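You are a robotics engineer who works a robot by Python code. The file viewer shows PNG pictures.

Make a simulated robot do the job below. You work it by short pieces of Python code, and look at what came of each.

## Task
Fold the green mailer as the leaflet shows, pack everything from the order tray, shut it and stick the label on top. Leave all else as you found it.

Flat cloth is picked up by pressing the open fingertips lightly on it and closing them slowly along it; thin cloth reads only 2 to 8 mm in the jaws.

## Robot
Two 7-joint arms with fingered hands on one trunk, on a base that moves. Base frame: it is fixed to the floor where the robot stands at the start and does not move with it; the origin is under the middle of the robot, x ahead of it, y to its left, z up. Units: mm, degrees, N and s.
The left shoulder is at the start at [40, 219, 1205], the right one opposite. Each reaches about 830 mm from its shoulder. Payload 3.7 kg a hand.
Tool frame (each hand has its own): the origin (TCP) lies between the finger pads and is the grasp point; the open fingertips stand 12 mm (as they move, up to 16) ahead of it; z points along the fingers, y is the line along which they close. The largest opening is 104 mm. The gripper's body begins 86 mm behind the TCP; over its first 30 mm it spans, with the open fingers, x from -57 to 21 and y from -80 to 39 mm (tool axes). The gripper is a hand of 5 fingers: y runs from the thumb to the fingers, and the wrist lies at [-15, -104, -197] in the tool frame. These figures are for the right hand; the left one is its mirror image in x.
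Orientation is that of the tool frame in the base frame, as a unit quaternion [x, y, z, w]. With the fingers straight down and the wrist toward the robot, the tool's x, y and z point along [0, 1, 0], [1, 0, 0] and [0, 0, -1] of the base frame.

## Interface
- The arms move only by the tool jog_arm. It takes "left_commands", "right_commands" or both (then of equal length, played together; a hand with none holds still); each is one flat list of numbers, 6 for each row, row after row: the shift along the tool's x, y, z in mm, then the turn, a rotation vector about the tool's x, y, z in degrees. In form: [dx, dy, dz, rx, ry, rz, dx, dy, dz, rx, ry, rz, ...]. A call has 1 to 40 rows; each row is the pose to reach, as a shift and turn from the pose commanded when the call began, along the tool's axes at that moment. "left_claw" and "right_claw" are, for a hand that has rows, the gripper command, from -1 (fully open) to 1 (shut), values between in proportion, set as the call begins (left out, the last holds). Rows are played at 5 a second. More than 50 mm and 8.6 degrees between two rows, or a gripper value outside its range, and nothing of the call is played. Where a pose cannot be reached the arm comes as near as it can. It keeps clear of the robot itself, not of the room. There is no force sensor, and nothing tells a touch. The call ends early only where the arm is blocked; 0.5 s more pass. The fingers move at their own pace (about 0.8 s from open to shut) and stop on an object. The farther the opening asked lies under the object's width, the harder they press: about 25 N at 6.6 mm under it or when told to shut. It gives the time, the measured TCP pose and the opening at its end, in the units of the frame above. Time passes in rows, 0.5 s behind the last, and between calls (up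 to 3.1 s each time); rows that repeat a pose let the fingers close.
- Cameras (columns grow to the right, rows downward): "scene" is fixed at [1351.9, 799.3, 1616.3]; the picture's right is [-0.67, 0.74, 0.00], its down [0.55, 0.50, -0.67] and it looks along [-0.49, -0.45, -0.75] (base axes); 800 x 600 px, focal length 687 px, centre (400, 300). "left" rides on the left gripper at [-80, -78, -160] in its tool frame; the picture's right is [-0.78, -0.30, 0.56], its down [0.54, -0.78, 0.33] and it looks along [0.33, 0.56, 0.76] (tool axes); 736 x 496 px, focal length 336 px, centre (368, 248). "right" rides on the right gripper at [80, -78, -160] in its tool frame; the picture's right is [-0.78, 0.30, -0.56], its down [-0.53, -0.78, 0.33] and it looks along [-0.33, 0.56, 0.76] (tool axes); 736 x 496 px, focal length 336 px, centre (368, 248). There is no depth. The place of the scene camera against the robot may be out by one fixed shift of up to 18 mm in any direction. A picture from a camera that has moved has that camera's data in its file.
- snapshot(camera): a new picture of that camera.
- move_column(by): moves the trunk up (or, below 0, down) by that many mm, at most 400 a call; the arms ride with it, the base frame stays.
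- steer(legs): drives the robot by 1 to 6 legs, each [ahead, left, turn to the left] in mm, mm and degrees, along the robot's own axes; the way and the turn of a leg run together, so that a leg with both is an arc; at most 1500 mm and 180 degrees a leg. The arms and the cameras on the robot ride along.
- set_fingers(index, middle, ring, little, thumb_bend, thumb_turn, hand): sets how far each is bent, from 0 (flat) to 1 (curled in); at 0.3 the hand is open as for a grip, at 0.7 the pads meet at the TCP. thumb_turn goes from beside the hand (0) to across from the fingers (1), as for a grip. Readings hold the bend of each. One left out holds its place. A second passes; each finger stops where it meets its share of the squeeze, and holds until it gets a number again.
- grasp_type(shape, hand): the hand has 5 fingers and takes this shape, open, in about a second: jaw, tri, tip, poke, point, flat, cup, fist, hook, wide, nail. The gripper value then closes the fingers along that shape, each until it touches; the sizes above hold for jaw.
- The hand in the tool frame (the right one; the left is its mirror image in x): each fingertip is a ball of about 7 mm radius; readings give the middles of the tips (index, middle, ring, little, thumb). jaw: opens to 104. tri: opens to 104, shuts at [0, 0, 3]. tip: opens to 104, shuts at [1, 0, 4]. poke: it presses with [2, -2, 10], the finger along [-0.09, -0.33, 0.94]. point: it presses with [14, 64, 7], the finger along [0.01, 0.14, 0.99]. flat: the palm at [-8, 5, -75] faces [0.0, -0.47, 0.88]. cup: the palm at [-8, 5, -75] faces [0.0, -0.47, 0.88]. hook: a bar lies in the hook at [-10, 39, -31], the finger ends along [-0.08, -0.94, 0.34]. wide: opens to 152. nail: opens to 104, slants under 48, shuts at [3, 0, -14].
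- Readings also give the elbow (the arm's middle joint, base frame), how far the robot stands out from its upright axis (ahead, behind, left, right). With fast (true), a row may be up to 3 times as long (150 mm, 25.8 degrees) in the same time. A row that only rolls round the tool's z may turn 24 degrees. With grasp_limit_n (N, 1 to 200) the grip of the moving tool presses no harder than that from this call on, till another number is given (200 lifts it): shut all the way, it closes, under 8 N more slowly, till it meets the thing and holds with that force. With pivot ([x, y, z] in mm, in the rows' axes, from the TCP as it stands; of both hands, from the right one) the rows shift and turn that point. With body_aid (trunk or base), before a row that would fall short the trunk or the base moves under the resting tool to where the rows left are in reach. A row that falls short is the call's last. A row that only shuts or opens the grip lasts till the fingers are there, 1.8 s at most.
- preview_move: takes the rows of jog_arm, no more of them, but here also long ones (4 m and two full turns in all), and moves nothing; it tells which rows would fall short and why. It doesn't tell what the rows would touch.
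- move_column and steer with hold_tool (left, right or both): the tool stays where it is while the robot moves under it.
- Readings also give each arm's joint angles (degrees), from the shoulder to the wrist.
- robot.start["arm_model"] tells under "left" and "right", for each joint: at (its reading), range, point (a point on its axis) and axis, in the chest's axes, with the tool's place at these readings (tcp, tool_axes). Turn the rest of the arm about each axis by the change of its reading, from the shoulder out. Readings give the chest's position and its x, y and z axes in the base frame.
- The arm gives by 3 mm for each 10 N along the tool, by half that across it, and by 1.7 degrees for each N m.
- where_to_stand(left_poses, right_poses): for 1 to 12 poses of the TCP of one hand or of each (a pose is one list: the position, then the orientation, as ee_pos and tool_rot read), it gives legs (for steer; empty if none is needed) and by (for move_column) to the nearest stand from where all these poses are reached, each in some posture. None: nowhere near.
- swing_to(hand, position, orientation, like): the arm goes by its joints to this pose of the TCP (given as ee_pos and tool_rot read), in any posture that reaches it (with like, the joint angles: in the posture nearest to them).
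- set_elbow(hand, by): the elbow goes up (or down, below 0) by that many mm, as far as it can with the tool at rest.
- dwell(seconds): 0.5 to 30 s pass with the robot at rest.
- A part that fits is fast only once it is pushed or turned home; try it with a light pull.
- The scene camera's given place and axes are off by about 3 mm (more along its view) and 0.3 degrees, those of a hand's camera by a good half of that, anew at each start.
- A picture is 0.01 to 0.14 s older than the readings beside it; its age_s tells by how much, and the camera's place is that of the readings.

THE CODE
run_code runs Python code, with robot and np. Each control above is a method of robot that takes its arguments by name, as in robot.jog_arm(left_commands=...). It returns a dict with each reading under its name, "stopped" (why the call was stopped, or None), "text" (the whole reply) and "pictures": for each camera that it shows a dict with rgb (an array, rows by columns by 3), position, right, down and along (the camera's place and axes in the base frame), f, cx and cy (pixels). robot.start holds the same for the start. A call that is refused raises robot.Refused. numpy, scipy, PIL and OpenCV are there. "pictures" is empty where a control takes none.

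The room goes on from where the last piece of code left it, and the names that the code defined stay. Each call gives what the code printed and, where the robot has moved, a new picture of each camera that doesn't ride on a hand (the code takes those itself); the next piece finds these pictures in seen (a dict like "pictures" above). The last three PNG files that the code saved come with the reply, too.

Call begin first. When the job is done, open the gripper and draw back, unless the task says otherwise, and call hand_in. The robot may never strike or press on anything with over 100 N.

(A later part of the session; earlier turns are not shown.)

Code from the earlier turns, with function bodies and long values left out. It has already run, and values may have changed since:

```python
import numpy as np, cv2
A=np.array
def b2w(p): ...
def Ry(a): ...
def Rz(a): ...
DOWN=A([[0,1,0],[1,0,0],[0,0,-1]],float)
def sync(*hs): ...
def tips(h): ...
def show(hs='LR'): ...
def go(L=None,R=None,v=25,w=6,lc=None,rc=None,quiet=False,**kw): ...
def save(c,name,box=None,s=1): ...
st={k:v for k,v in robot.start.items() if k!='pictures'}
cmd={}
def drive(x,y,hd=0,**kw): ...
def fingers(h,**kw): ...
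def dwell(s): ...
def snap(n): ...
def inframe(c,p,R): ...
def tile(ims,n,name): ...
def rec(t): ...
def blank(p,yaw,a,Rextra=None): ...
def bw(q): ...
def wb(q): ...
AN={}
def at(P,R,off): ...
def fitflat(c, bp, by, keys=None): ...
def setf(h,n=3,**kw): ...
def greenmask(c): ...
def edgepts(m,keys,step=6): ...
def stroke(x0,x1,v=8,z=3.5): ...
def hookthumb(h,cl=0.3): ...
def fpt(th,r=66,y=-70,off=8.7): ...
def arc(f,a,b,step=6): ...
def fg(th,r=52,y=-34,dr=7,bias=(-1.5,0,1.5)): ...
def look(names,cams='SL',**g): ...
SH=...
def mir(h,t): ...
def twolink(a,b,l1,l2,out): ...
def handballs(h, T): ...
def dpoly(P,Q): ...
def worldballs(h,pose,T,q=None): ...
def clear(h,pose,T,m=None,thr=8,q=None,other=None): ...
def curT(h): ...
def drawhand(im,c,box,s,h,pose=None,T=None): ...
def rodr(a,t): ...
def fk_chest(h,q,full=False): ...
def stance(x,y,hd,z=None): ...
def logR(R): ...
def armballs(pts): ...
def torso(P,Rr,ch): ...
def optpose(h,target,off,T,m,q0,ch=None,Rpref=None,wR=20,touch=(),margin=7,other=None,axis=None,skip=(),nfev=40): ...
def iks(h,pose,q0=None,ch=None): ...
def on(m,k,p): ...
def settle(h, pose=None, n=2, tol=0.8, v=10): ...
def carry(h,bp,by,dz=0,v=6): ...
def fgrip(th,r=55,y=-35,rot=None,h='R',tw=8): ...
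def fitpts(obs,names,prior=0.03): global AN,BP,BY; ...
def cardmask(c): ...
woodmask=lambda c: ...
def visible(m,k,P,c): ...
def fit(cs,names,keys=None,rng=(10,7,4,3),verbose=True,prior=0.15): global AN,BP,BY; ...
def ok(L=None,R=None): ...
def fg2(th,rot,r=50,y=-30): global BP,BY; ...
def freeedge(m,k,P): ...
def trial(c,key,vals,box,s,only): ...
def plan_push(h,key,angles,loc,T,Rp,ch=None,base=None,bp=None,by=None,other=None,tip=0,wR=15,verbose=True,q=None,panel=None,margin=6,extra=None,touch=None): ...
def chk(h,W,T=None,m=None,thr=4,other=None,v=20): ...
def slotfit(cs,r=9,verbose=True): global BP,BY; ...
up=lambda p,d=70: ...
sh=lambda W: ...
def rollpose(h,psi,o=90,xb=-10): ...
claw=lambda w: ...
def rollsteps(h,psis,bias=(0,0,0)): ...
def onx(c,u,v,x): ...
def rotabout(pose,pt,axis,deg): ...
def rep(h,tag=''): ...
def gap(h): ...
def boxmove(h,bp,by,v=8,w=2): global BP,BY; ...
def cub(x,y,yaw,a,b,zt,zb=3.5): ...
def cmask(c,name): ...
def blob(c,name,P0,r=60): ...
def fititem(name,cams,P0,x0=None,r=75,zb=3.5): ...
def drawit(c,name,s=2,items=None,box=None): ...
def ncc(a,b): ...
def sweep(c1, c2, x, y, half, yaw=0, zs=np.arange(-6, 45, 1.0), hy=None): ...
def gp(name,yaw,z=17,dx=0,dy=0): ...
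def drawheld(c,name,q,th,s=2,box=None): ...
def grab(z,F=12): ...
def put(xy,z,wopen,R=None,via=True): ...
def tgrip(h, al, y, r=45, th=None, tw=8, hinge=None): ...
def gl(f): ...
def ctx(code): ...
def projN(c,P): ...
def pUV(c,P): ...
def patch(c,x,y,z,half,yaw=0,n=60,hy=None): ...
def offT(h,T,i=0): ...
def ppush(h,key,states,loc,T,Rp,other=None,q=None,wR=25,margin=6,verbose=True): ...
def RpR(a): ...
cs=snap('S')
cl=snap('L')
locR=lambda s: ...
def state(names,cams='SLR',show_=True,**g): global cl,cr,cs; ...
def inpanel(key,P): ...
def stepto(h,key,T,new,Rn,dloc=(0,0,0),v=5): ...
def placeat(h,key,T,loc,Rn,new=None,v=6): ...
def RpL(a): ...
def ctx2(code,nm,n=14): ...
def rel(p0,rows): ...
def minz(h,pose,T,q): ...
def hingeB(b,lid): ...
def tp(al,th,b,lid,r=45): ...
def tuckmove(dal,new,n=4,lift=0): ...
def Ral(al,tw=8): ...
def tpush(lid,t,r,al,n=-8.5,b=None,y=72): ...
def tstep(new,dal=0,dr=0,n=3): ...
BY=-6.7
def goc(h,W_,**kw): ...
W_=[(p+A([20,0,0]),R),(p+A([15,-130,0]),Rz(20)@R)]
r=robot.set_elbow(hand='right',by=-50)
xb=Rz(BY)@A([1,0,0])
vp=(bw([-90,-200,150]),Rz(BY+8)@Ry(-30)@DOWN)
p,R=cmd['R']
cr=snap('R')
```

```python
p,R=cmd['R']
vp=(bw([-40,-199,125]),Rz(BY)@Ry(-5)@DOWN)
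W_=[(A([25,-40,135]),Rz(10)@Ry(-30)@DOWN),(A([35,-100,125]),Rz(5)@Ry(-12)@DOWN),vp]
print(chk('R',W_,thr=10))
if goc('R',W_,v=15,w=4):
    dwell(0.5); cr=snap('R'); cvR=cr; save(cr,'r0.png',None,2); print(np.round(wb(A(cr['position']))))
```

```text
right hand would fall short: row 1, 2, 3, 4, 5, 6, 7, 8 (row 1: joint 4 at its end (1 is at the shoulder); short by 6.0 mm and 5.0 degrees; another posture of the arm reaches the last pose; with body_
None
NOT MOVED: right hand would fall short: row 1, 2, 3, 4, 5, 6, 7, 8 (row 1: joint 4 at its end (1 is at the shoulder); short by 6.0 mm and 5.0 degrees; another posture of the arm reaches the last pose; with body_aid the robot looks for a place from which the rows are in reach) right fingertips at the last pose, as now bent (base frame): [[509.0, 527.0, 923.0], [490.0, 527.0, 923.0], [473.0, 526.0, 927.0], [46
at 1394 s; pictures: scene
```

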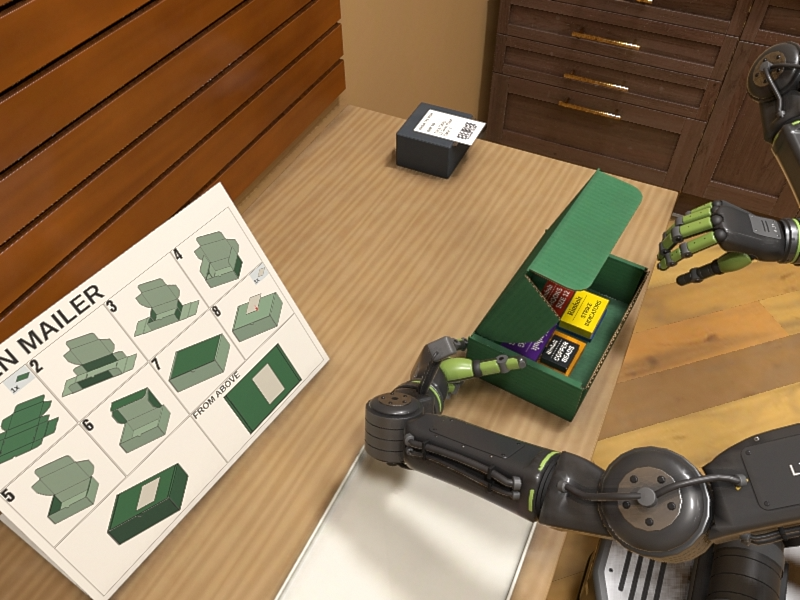

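```python
BP=A([114.5,34.8]); BY=-6.8; AN.update(b=89.5,lid=21.3,t=74.7,dL=90,dR=90)
xb=Rz(BY)@A([1,0,0]); yb=Rz(BY)@A([0,1,0])
To=SH['jaw'](104)
def lpush(lid,al,T,sf=135,n=-8.5,b=None,y=70):
    a={**AN,'lid':lid}
    if b is not None: a['b']=b
    return at(on(blank(BP,BY,a),'lid',[sf,y,n]),Rz(BY)@Ry(-al)@DOWN,(T[0]+T[1])/2)
s0=lpush(21.3,5,To,n=-16)
Wa=[(A([15,60,150]),Rz(0)@Ry(-35)@DOWN),(A([5,100,200]),Rz(BY)@Ry(-15)@DOWN),(A([15,110,262]),Rz(BY)@Ry(-10)@DOWN)]
print(chk('R',Wa,thr=10))
Wb=[up(s0,50),s0]
print(np.round(s0[0]))
print(ok(R=Wa+Wb+[lpush(l,5,To) for l in (21,35,48)])[:300])
for ps in Wb: print(clear('R',ps,To,None,12))
```

```text
right hand would fall short: row 2, 3, 4, 5, 6, 7, 8, 9 (row 2: the arm would meet the robot's body; short by 19.0 mm and 5.0 degrees; another posture of the arm reaches the last pose; with body_aid t
None
[113. 108. 209.]
right hand would fall short: row 2, 3, 4, 5, 6, 7, 8, 9, 10, 11, 12, 13, 14, 15, 16, 17 (row 2: the arm would meet the robot's body; short by 19.0 mm and 5.0 degrees; another posture of the arm reaches the last pose; with body_aid the robot looks for a place from which the rows are in reach) right f

lid/indM:5 t/indM:5 lid/midT:7 lid/indT:8 lid/rinM:9 lid/rinT:9 lid/litM:10 lid/midM:10 t/litM:10
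at 1394 s; pictures: scene
```

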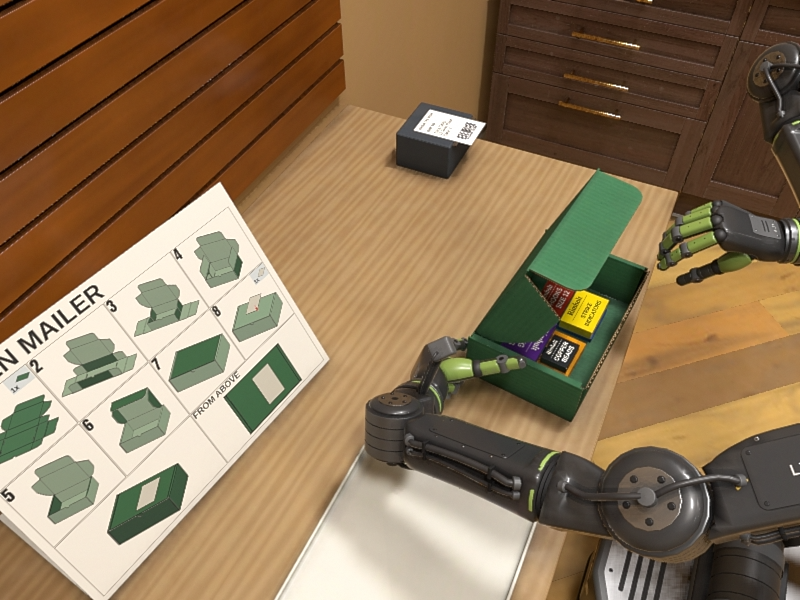

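```python
sync(); res_=[]
for yw in (15,30,45):
  for yy in (10,50,100):
    for x1 in (20,):
      Wa=[(A([x1,yy,145]),Rz(yw)@Ry(-45)@DOWN),(A([x1,yy,190]),Rz(yw)@Ry(-25)@DOWN),(A([x1,yy,260]),Rz(yw)@Ry(-12)@DOWN),(A([90,100,265]),Rz(0)@Ry(-5)@DOWN)]
      t=ok(R=Wa); print(yw,yy,t[:150] if not t.startswith('every') else 'OK')
```

```text
15 10 right hand would fall short: row 3, 4, 5, 6, 7, 8, 9 (row 3: joint 4 at its end (1 is at the shoulder); short by 4.0 mm and 2.0 degrees; another postu
15 50 OK
15 100 OK
30 10 right hand would fall short: row 3, 4, 5, 6, 7, 8, 9, 10, 11 (row 3: joint 4 at its end (1 is at the shoulder); short by 8.0 mm and 3.0 degrees; anoth
30 50 right hand would fall short: row 4, 5, 6, 7, 8 (row 4: joint 4 at its end (1 is at the shoulder); short by 10.0 mm and 4.0 degrees; another posture of
30 100 OK
45 10 right hand would fall short: row 6, 7, 8, 9, 10, 11, 12, 13 (row 6: joint 4 at its end (1 is at the shoulder); short by 7.0 mm and 3.0 degrees; anothe
45 50 OK
45 100 OK
at 1394 s; pictures: scene
```

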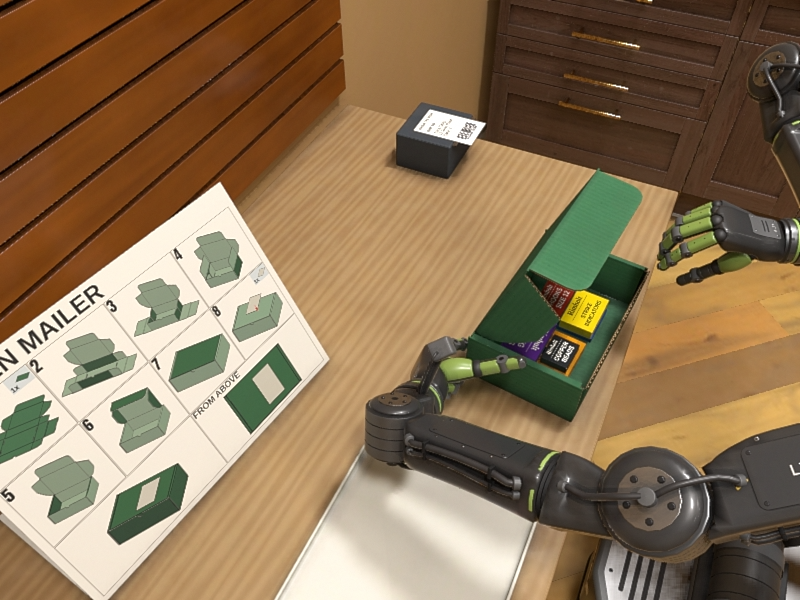

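```python
yw,yy,x1=15,90,18
Wa=[(A([x1,yy,145]),Rz(yw)@Ry(-45)@DOWN),(A([x1,yy,190]),Rz(yw)@Ry(-25)@DOWN),(A([x1,yy,260]),Rz(yw)@Ry(-12)@DOWN),up(s0,52)]
print(chk('R',Wa,thr=10))
if goc('R',Wa,v=18,w=4):
    ps=cmd['R']; go(R=[ps,ps],rc=-1)
    To=curT('R'); print(np.round(To,1))
    def corner(lid,t,sf=132,r=38,b=89,y=70):
        m_=blank(BP,BY,{**AN,'lid':lid,'t':t,'b':b})
        F=on(m_,'lid',[sf,y,-8.5]); Th=on(m_,'t',[r,y,-8.5]); d=Rz(-BY)@(F-Th)
        al=np.degrees(np.arctan2(d[2],d[0])); return at(F,Rz(BY)@Ry(-al)@DOWN,(To[0]+To[1])/2),al,np.linalg.norm(d)
    seq=[corner(48,75),corner(52,88),corner(57,107),corner(63,107),corner(70,107)]
    print([(round(a),round(D)) for _,a,D in seq])
    fin=[lpush(80,35,To,132),lpush(92,25,To,132)]
    print(ok(R=[s0,lpush(35,5,To)]+[s[0] for s in seq]+fin)[:400])
```

```text
every row is in reach right fingertips at the last pose, as now bent (base frame): [[782.0, 543.0, 1060.0], [764.0, 543.0, 1060.0], [747.0, 542.0, 1063.0], [734.0, 540.0, 1077.0], [758.0, 599.0, 1056.
None
R p [111.7 110.2 263.3] err [-1.1  2.1  1.8] 0.4deg w 46.9 q [97, 6, -87, 106, 57, -102, 102]
R p [110.2 108.8 262.7] err [-2.5  0.8  1.2] 0.3deg w 95.1 q [97, 6, -87, 106, 57, -102, 102]
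[[  5.6  59.6   1.7]
 [-11.2  58.7   2.9]
 [-28.3  59.4  -0.1]
 [-42.6  57.6 -19.1]
 [  0.  -58.6   1.9]]
[(0, 63), (12, 60), (28, 54), (34, 54), (41, 54)]
right hand would fall short: row 11 (row 11: joint 2, 6 at its end (1 is at the shoulder); short by 10.0 mm and 4.0 degrees; another posture of the arm reaches the last pose; with body_aid the robot looks for a place from which the rows are in reach) right fingertips at the last pose, as now bent (base frame): [[773.0, 591.0, 886.0], [756.0, 587.0, 885.0], [739.0, 585.0, 888.0], [723.0, 593.0, 904
at 1405 s; pictures: scene
```

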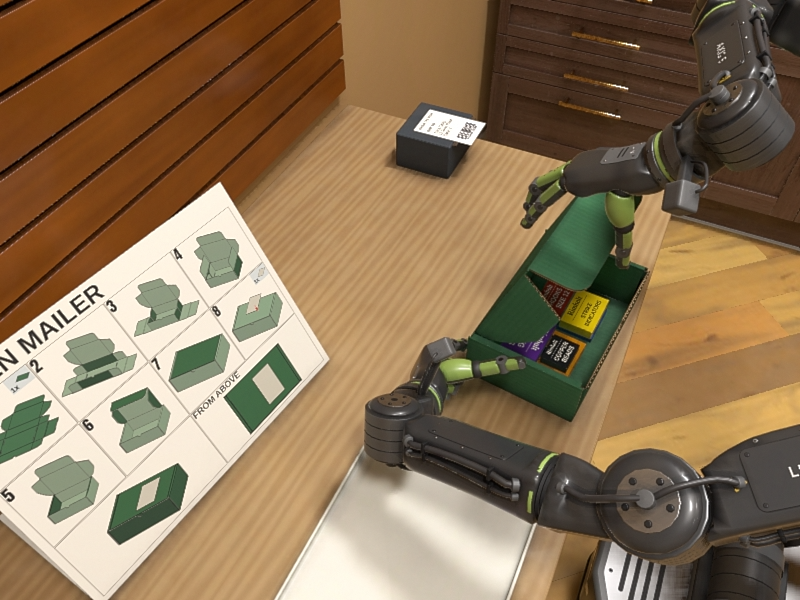

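```python
goc('R',[s0],v=12)
goc('R',[lpush(l,3,To) for l in (22,28,35)],v=6,w=3)
state(['x','y','yaw','b','lid','t'],lid=35,b=91,show_=False)
print(np.round([inpanel('lid',t) for t in tips('R')[:3]],1))
goc('R',[lpush(l,2,To,b=91) for l in (41,48)],v=5,w=3)
state(['x','y','yaw','b','lid','t'],lid=48,b=91)
print(np.round([inpanel('lid',t) for t in tips('R')[:3]],1), np.round(wb(tips('L')[0]),1))
save(cl,'l.png',None,1.5); save(cr,'r.png',None,1.5)
```

```text
R p [112.  107.4 209.3] err [-0.7 -0.6 -0.2] 0.3deg w 95.1 q [93, 6, -93, 107, 52, -99, 105]
R p [ 76.5 111.  194. ] err [ 0.  -1.7 -0.3] 0.3deg w 95.7 q [91, 4, -94, 112, 53, -102, 111]
fit x=115.5 y=35.6 yaw=-5.8 b=91.9 lid=31.3 t=87.4? n 441 med 0.71
[[133.3  75.4  -9.5]
 [131.8  58.5  -6.7]
 [135.3  41.5  -9.6]]
R p [ 45.8 114.4 175. ] err [-1.5 -1.4  0.8] 0.2deg w 95.7 q [89, 3, -95, 115, 51, -104, 115]
fit x=109.8 y=38.5 yaw=-5.0 b=89.7 lid=47.3 t=74.2 n 377 med 0.55
[[133.2  74.8  -7.7]
 [132.4  58.6  -5.8]
 [134.9  40.9  -8.5]] [102.   93.7  27.4]
at 1416 s; pictures: scene, c.png, l.png, r.png
```

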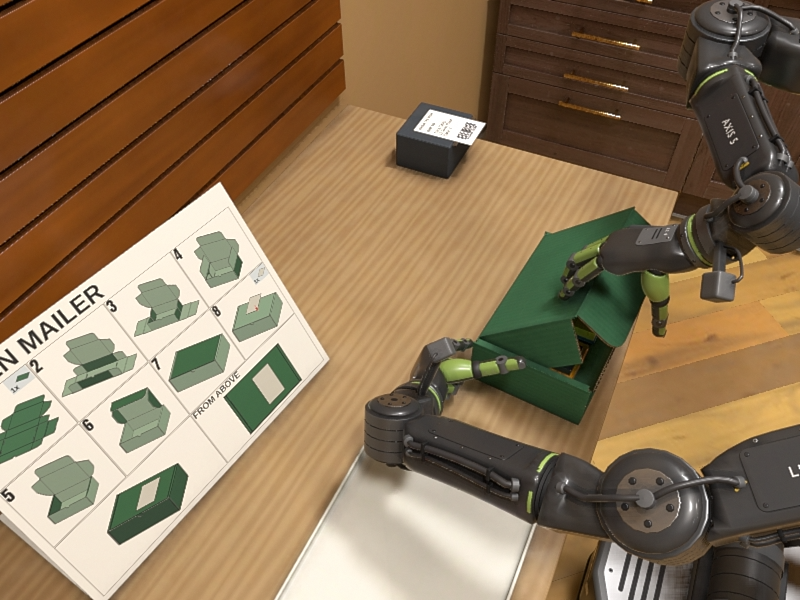

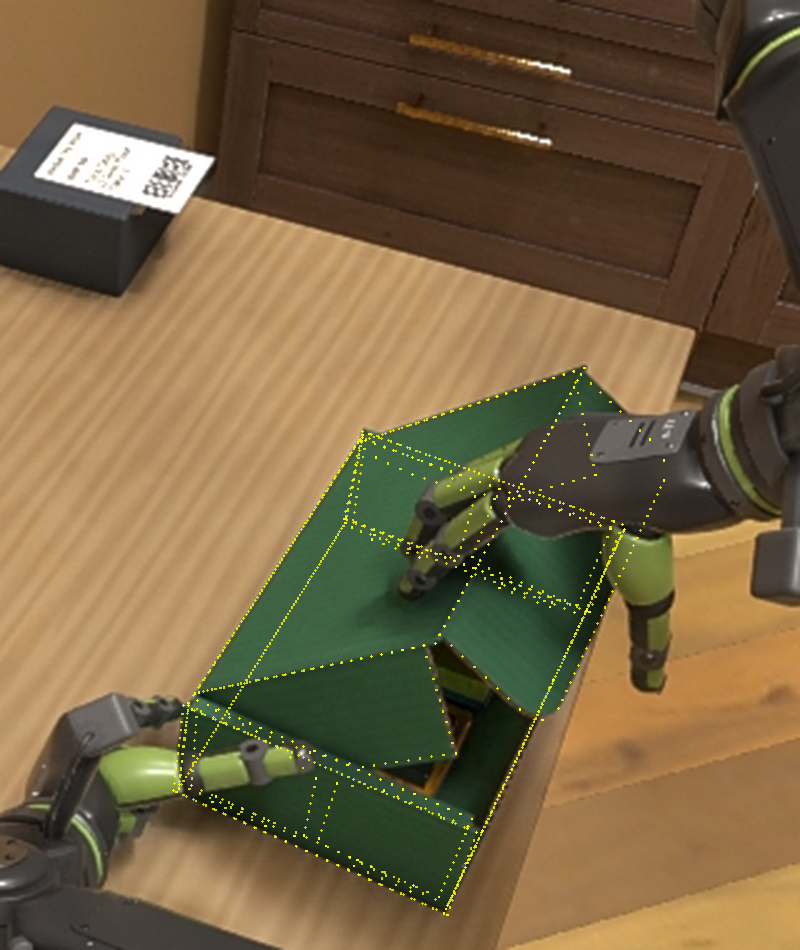

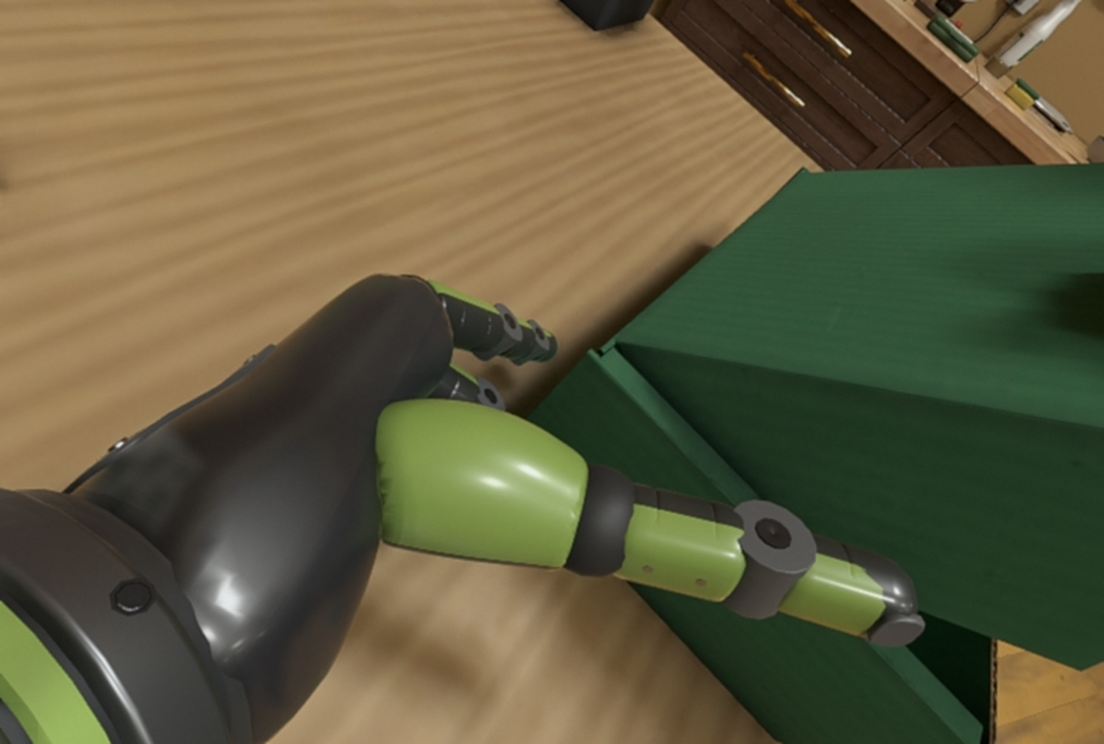

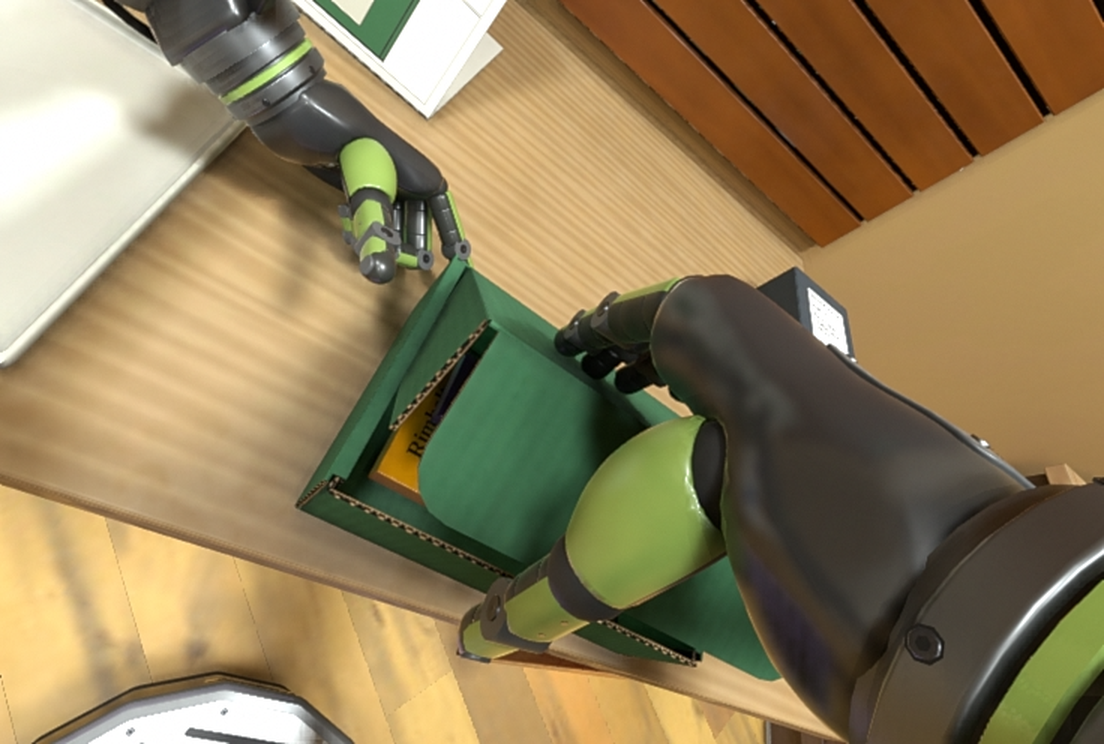

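```python
xb=Rz(BY)@A([1,0,0]); yb=Rz(BY)@A([0,1,0])
p,R=cmd['L']; go(L=[(p-xb*12+yb*3,R)],v=4)
print(np.round(wb(tips('L')[0]),1))
fingers('R',thumb_bend=0.55)
print(np.round(curT('R'),1), st['right_bend'],np.round(inpanel('t',tips('R')[4]),1))
fingers('R',thumb_bend=0.68)
print(np.round(curT('R'),1), st['right_bend'],np.round(inpanel('t',tips('R')[4]),1))
state(['x','y','yaw','b','lid','t'])
print(np.round(inpanel('t',tips('R')[4]),1),np.round([inpanel('lid',t) for t in tips('R')[:3]],1), np.round(wb(tips('L')[0]),1))
```

```text
L p [169.6 168.5  31.8] err [-0.7  0.2 -0.8] 0.2deg w 133.3 q [52, 28, -61, 44, 123, -74, -22]
[89.9 96.1 27.2]
[[  5.6  59.6   1.7]
 [-10.6  59.1   3.8]
 [-28.3  59.4  -0.1]
 [-42.6  57.6 -19.1]
 [  5.1 -29.    3.1]] [0.31, 0.3, 0.3, 0.3, 0.58, 0.97] [ 63.5  75.4 -17.8]
[[  5.6  59.6   1.7]
 [-10.6  59.1   3.8]
 [-28.3  59.4  -0.1]
 [-42.6  57.6 -19.1]
 [  5.9 -11.8   3.5]] [0.31, 0.3, 0.3, 0.3, 0.68, 0.98] [48.7 76.  -9.1]
fit x=110.0 y=38.6 yaw=-4.9 b=89.9 lid=47.2 t=74.0 n 384 med 0.4
[47.9 76.1 -9.2] [[132.8  74.7  -8.1]
 [131.8  58.5  -6.1]
 [134.5  40.8  -8.9]] [89.7 96.  27.1]
at 1421 s; pictures: scene, l.png, r.png, c.png
```

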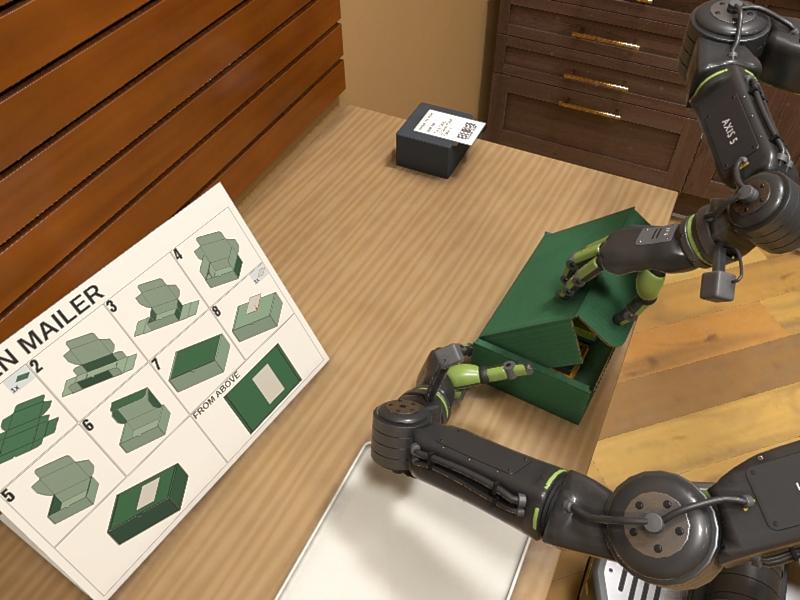

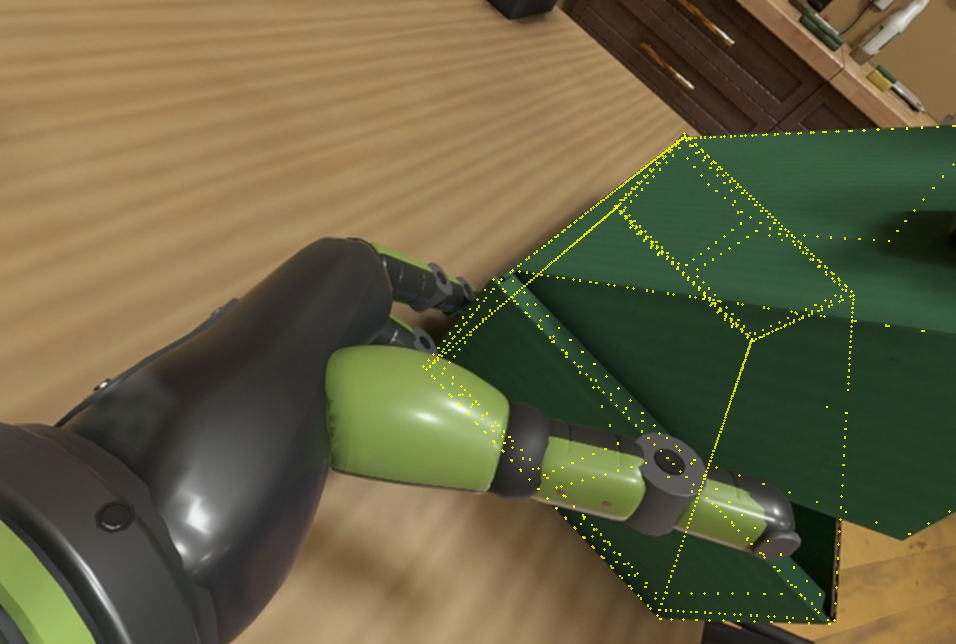

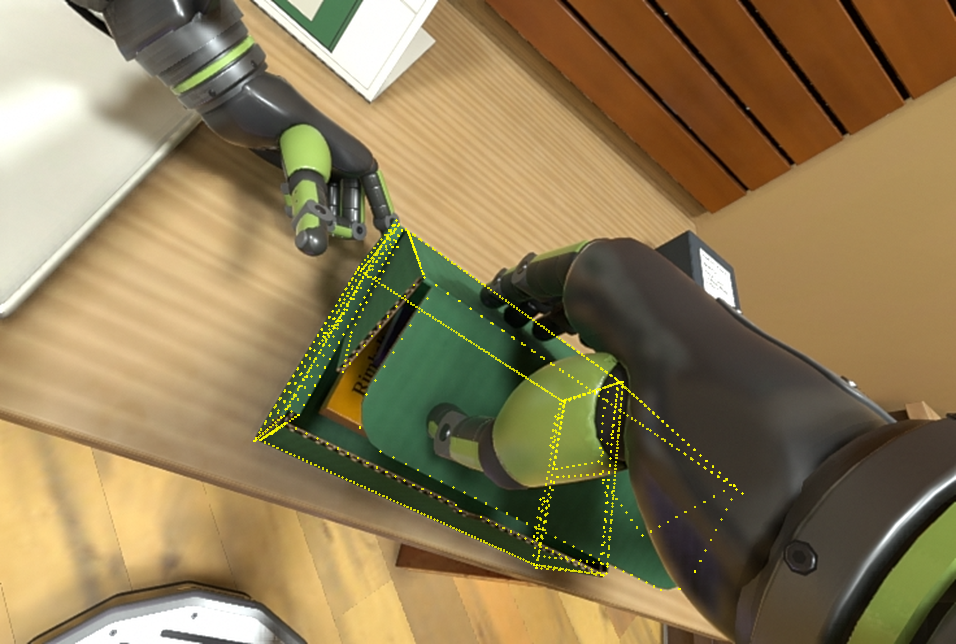

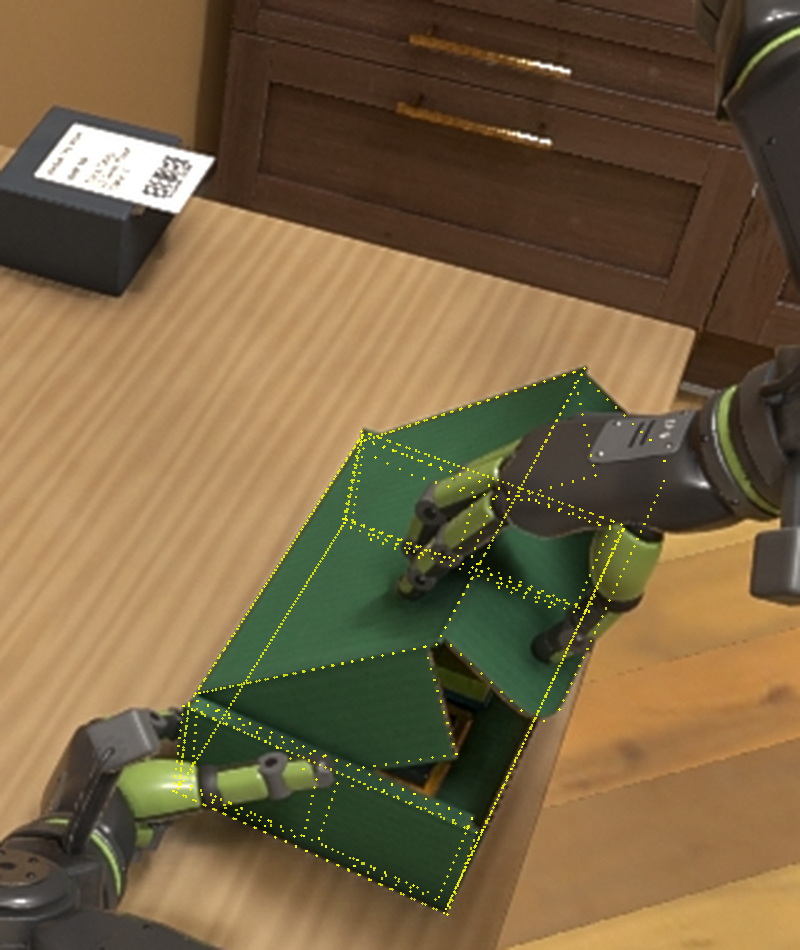

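```python
from scipy.optimize import brentq
fingers('R',thumb_bend=0.76)
Tc=curT('R'); print(np.round(Tc,1))
def cpose(lid,t,T,sf=132,b=89,y=66.5,nf=-7.3):
    m_=blank(BP,BY,{**AN,'lid':lid,'t':t,'b':b}); off=(T[0]+T[1])/2
    F=on(m_,'lid',[sf,y,nf]); o=on(m_,'t',[0,0,0]); E=A([on(m_,'t',e)-o for e in np.eye(3)])
    def pose(al): return at(F,Rz(BY)@Ry(-al)@DOWN,off)
    def loc(al): p_,R_=pose(al); return E@(p_+R_@T[4]-o)
    al=brentq(lambda a:loc(a)[2]+7.8,lid-70,lid-5)
    return pose(al),al,loc(al)
for l,t in ((47,82),(49,92),(51,100),(53,107),(60,107),(65,107),(70,107)):
    ps,al,lc_=cpose(l,t,Tc); print(l,t,round(al,1),np.round(lc_,1),np.round(wb(ps[0]+ps[1]@Tc[4])))
W_=[cpose(l,t,Tc)[0] for l,t in ((48,86),(49,92),(51,99))]
goc('R',W_,v=4,w=2)
state(['x','y','yaw','b','lid','t'],lid=51,t=97,b=89)
print(np.round(inpanel('t',tips('R')[4]),1),np.round([inpanel('lid',t) for t in tips('R')[:3]],1), np.round(wb(tips('L')[0]),1))
```

```text
[[  5.6  59.6   1.7]
 [-10.8  57.8   3.9]
 [-28.3  59.4  -0.1]
 [-42.6  57.6 -19.1]
 [  4.3  10.   -8.3]]
47 82 7.1 [25.  73.4 -7.8] [-57.  73. 181.]
49 92 16.7 [28.3 73.4 -7.8] [-61.  73. 169.]
51 100 25.7 [31.6 73.4 -7.8] [-63.  73. 158.]
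53 107 34.5 [35.1 73.4 -7.8] [-64.  73. 148.]
60 107 41.5 [35.1 73.4 -7.8] [-71.  73. 129.]
65 107 46.5 [35.1 73.4 -7.8] [-75.  73. 116.]
70 107 51.5 [35.1 73.4 -7.8] [-77.  73. 102.]
R p [ 44.9 112.6 147.1] err [-2.7 -0.7 -0.3] 0.2deg w 44.5 q [85, -5, -111, 119, 28, -116, 127]
fit x=111.7 y=36.3 yaw=-5.6 b=89.7 lid=50.0 t=91.6? n 429 med 0.59
[ 31.9 107.6 -10.7] [[136.1  75.8  -4.7]
 [133.8  59.5  -3.1]
 [137.4  41.8  -5.6]] [87.2 98.7 26.3]
at 1426 s; pictures: scene, l.png, r.png, c.png
```

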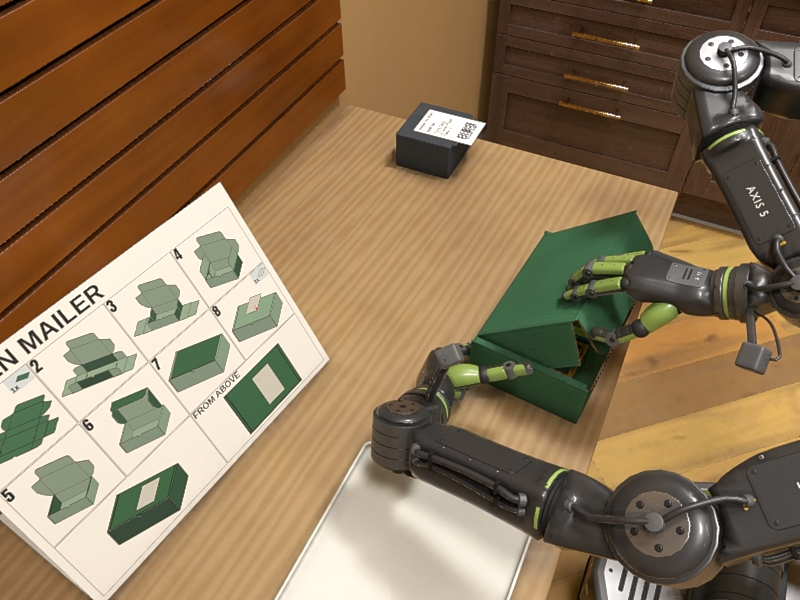

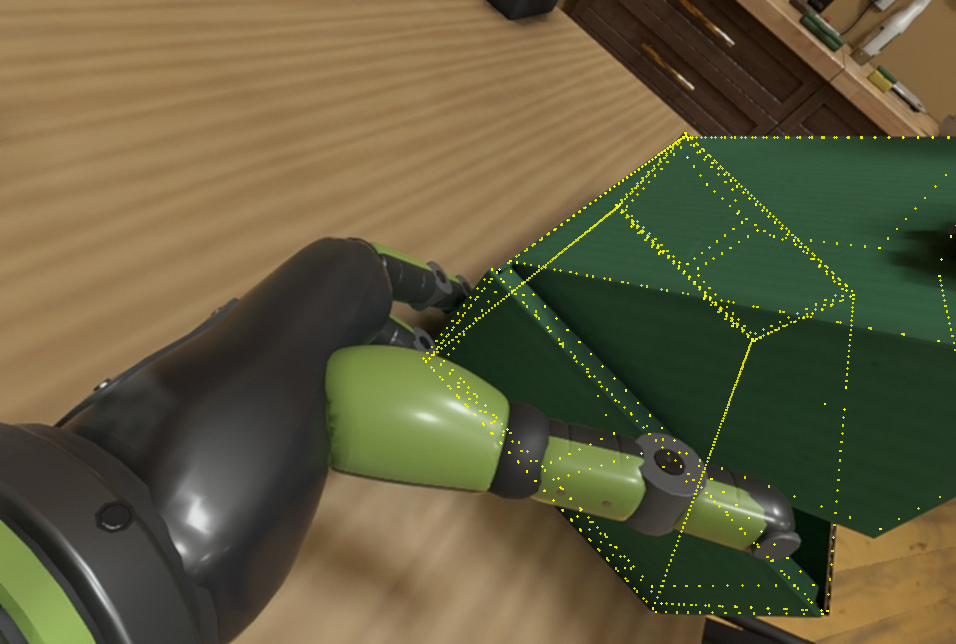

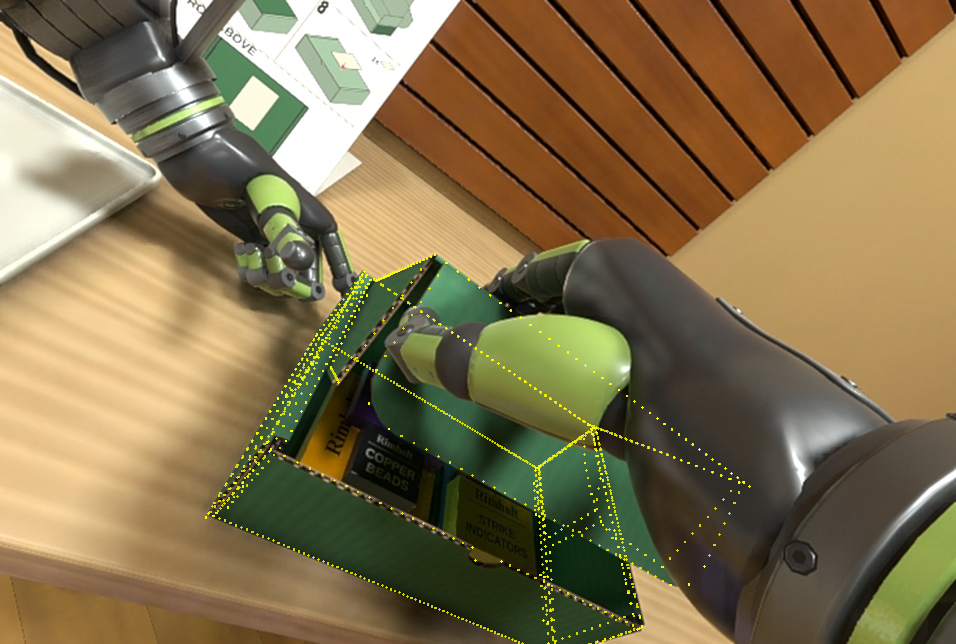

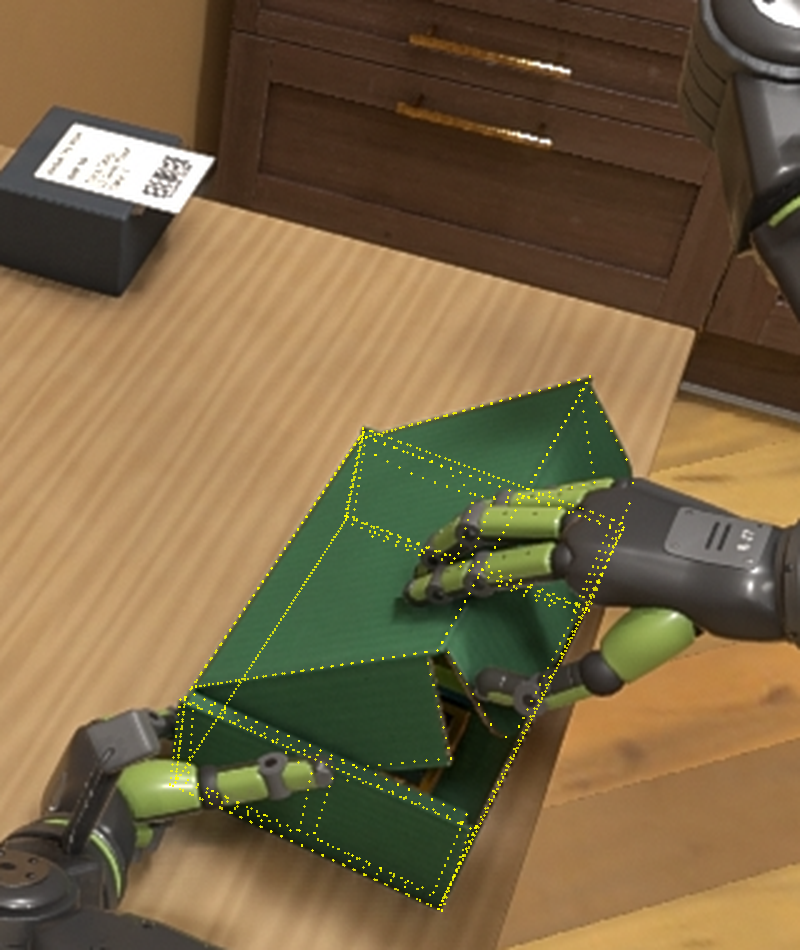

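```python
print(st['right_bend'],np.round(curT('R'),1))
save(cr,'r.png',(200,130,560,400),4); save(cs,'c.png',(540,230,690,400),6)
```

```text
[0.31, 0.3, 0.3, 0.28, 0.92, 0.46] [[  5.6  59.6   1.7]
 [-10.7  58.9   4.3]
 [-28.3  59.4  -0.1]
 [-45.2  56.3 -21.2]
 [ 38.2  12.4 -13.2]]
at 1426 s; pictures: r.png, c.png
```

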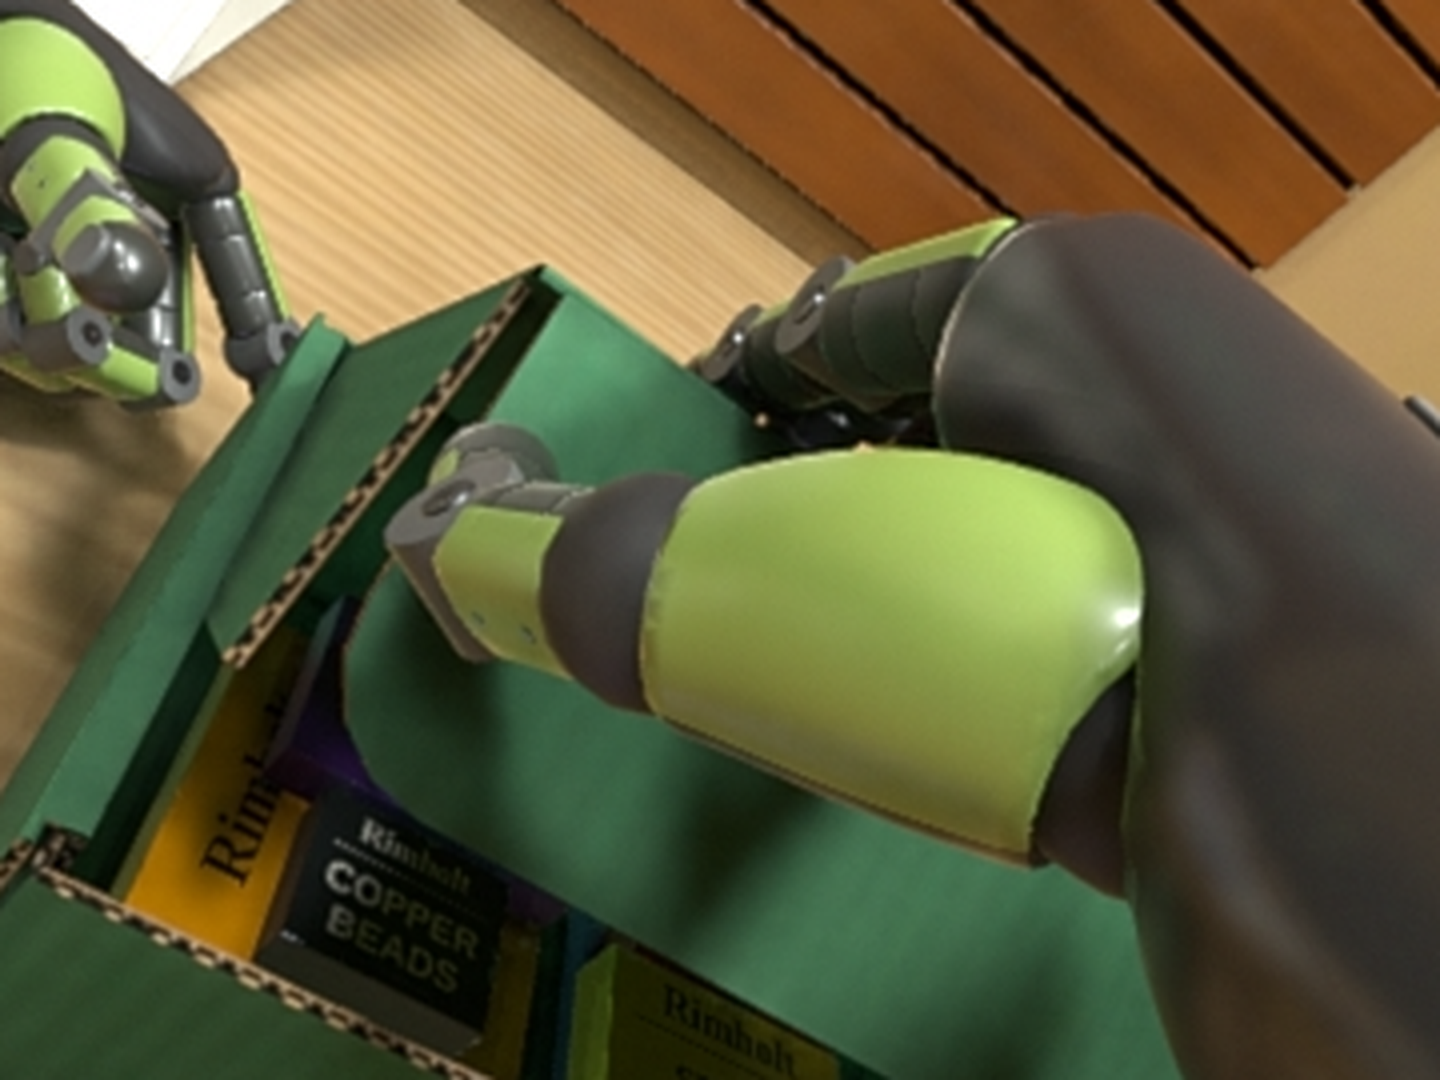

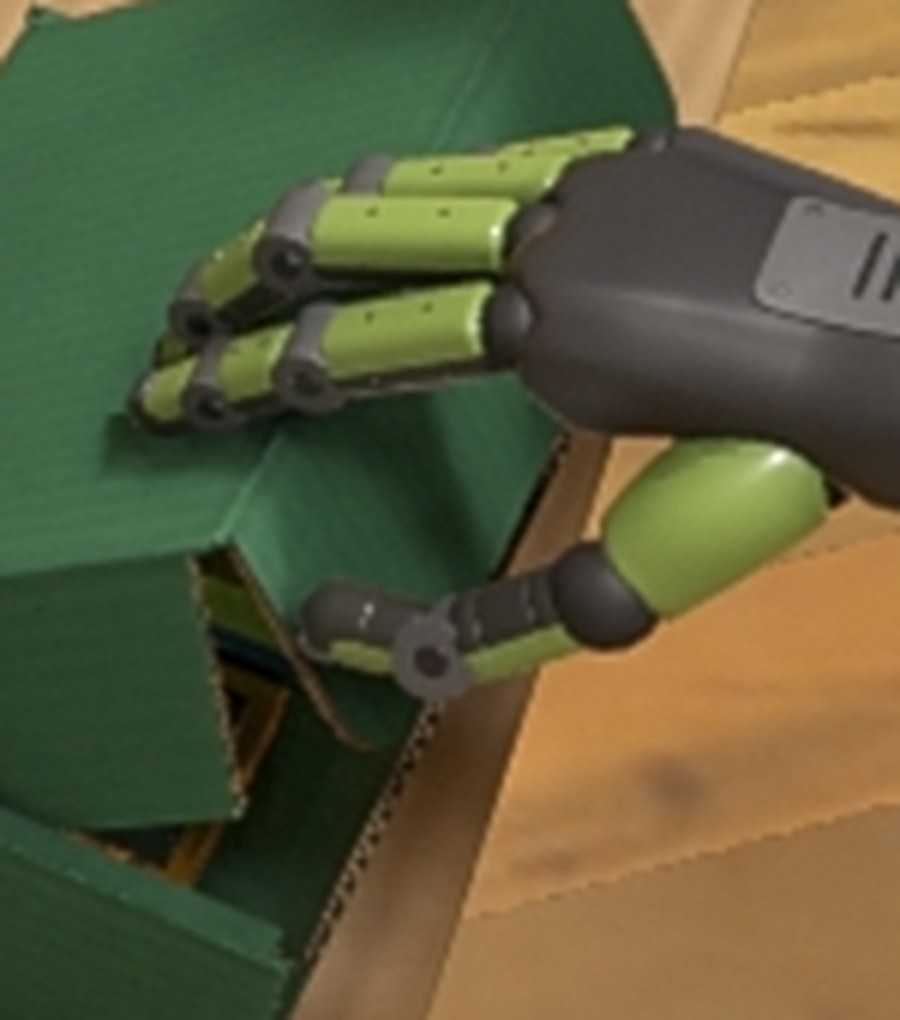

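```python
BP=A([111,37.5]); BY=-5.3
xb=Rz(BY)@A([1,0,0]); yb=Rz(BY)@A([0,1,0])
goc('R',[cpose(49,88,Tc)[0],lpush(47.5,0,To,133,n=-7.3,y=66.5)],v=5,w=3)
ps=cmd['R']; go(R=[ps,ps],rc=-1)
print(np.round(curT('R'),1), st['right_bend'])
goc('R',[lpush(47,-7,To,103,n=-7.3,y=66.5,b=89.5)],v=5,w=2)
state(['x','y','yaw','b','lid','t'],lid=47,t=75,b=89.5)
print(np.round(inpanel('t',tips('R')[4]),1),np.round([inpanel('lid',t) for t in tips('R')[:3]],1), np.round(wb(tips('L')[0]),1))
```

```text
R p [ 45.8 111.7 179. ] err [-1.7 -1.3  1.9] 0.2deg w 43.6 q [90, 4, -95, 115, 54, -102, 114]
R p [ 45.3 111.6 177.4] err [-2.1 -1.4  0.3] 0.2deg w 95.6 q [90, 4, -95, 115, 54, -102, 114]
[[  5.6  59.6   1.7]
 [-10.7  58.9   4.3]
 [-27.8  59.9  -0.5]
 [-43.7  57.3 -18.8]
 [  1.8 -58.3   2.3]] [0.31, 0.3, 0.3, 0.31, 0.34, 0.97]
R p [ 70.1 109.6 166.1] err [-1.1 -1.2  1.4] 0.3deg w 96.2 q [88, 7, -93, 108, 58, -96, 106]
fit x=110.8 y=37.8 yaw=-4.8 b=90.6 lid=44.6 t=72.3 n 356 med 0.53
[ 73.1  69.1 -15.9] [[103.3  73.3  -7.9]
 [102.3  57.   -5.3]
 [104.5  39.9  -9.6]] [88.8 97.  26.9]
at 1431 s; pictures: scene, l.png, r.png, c.png
```

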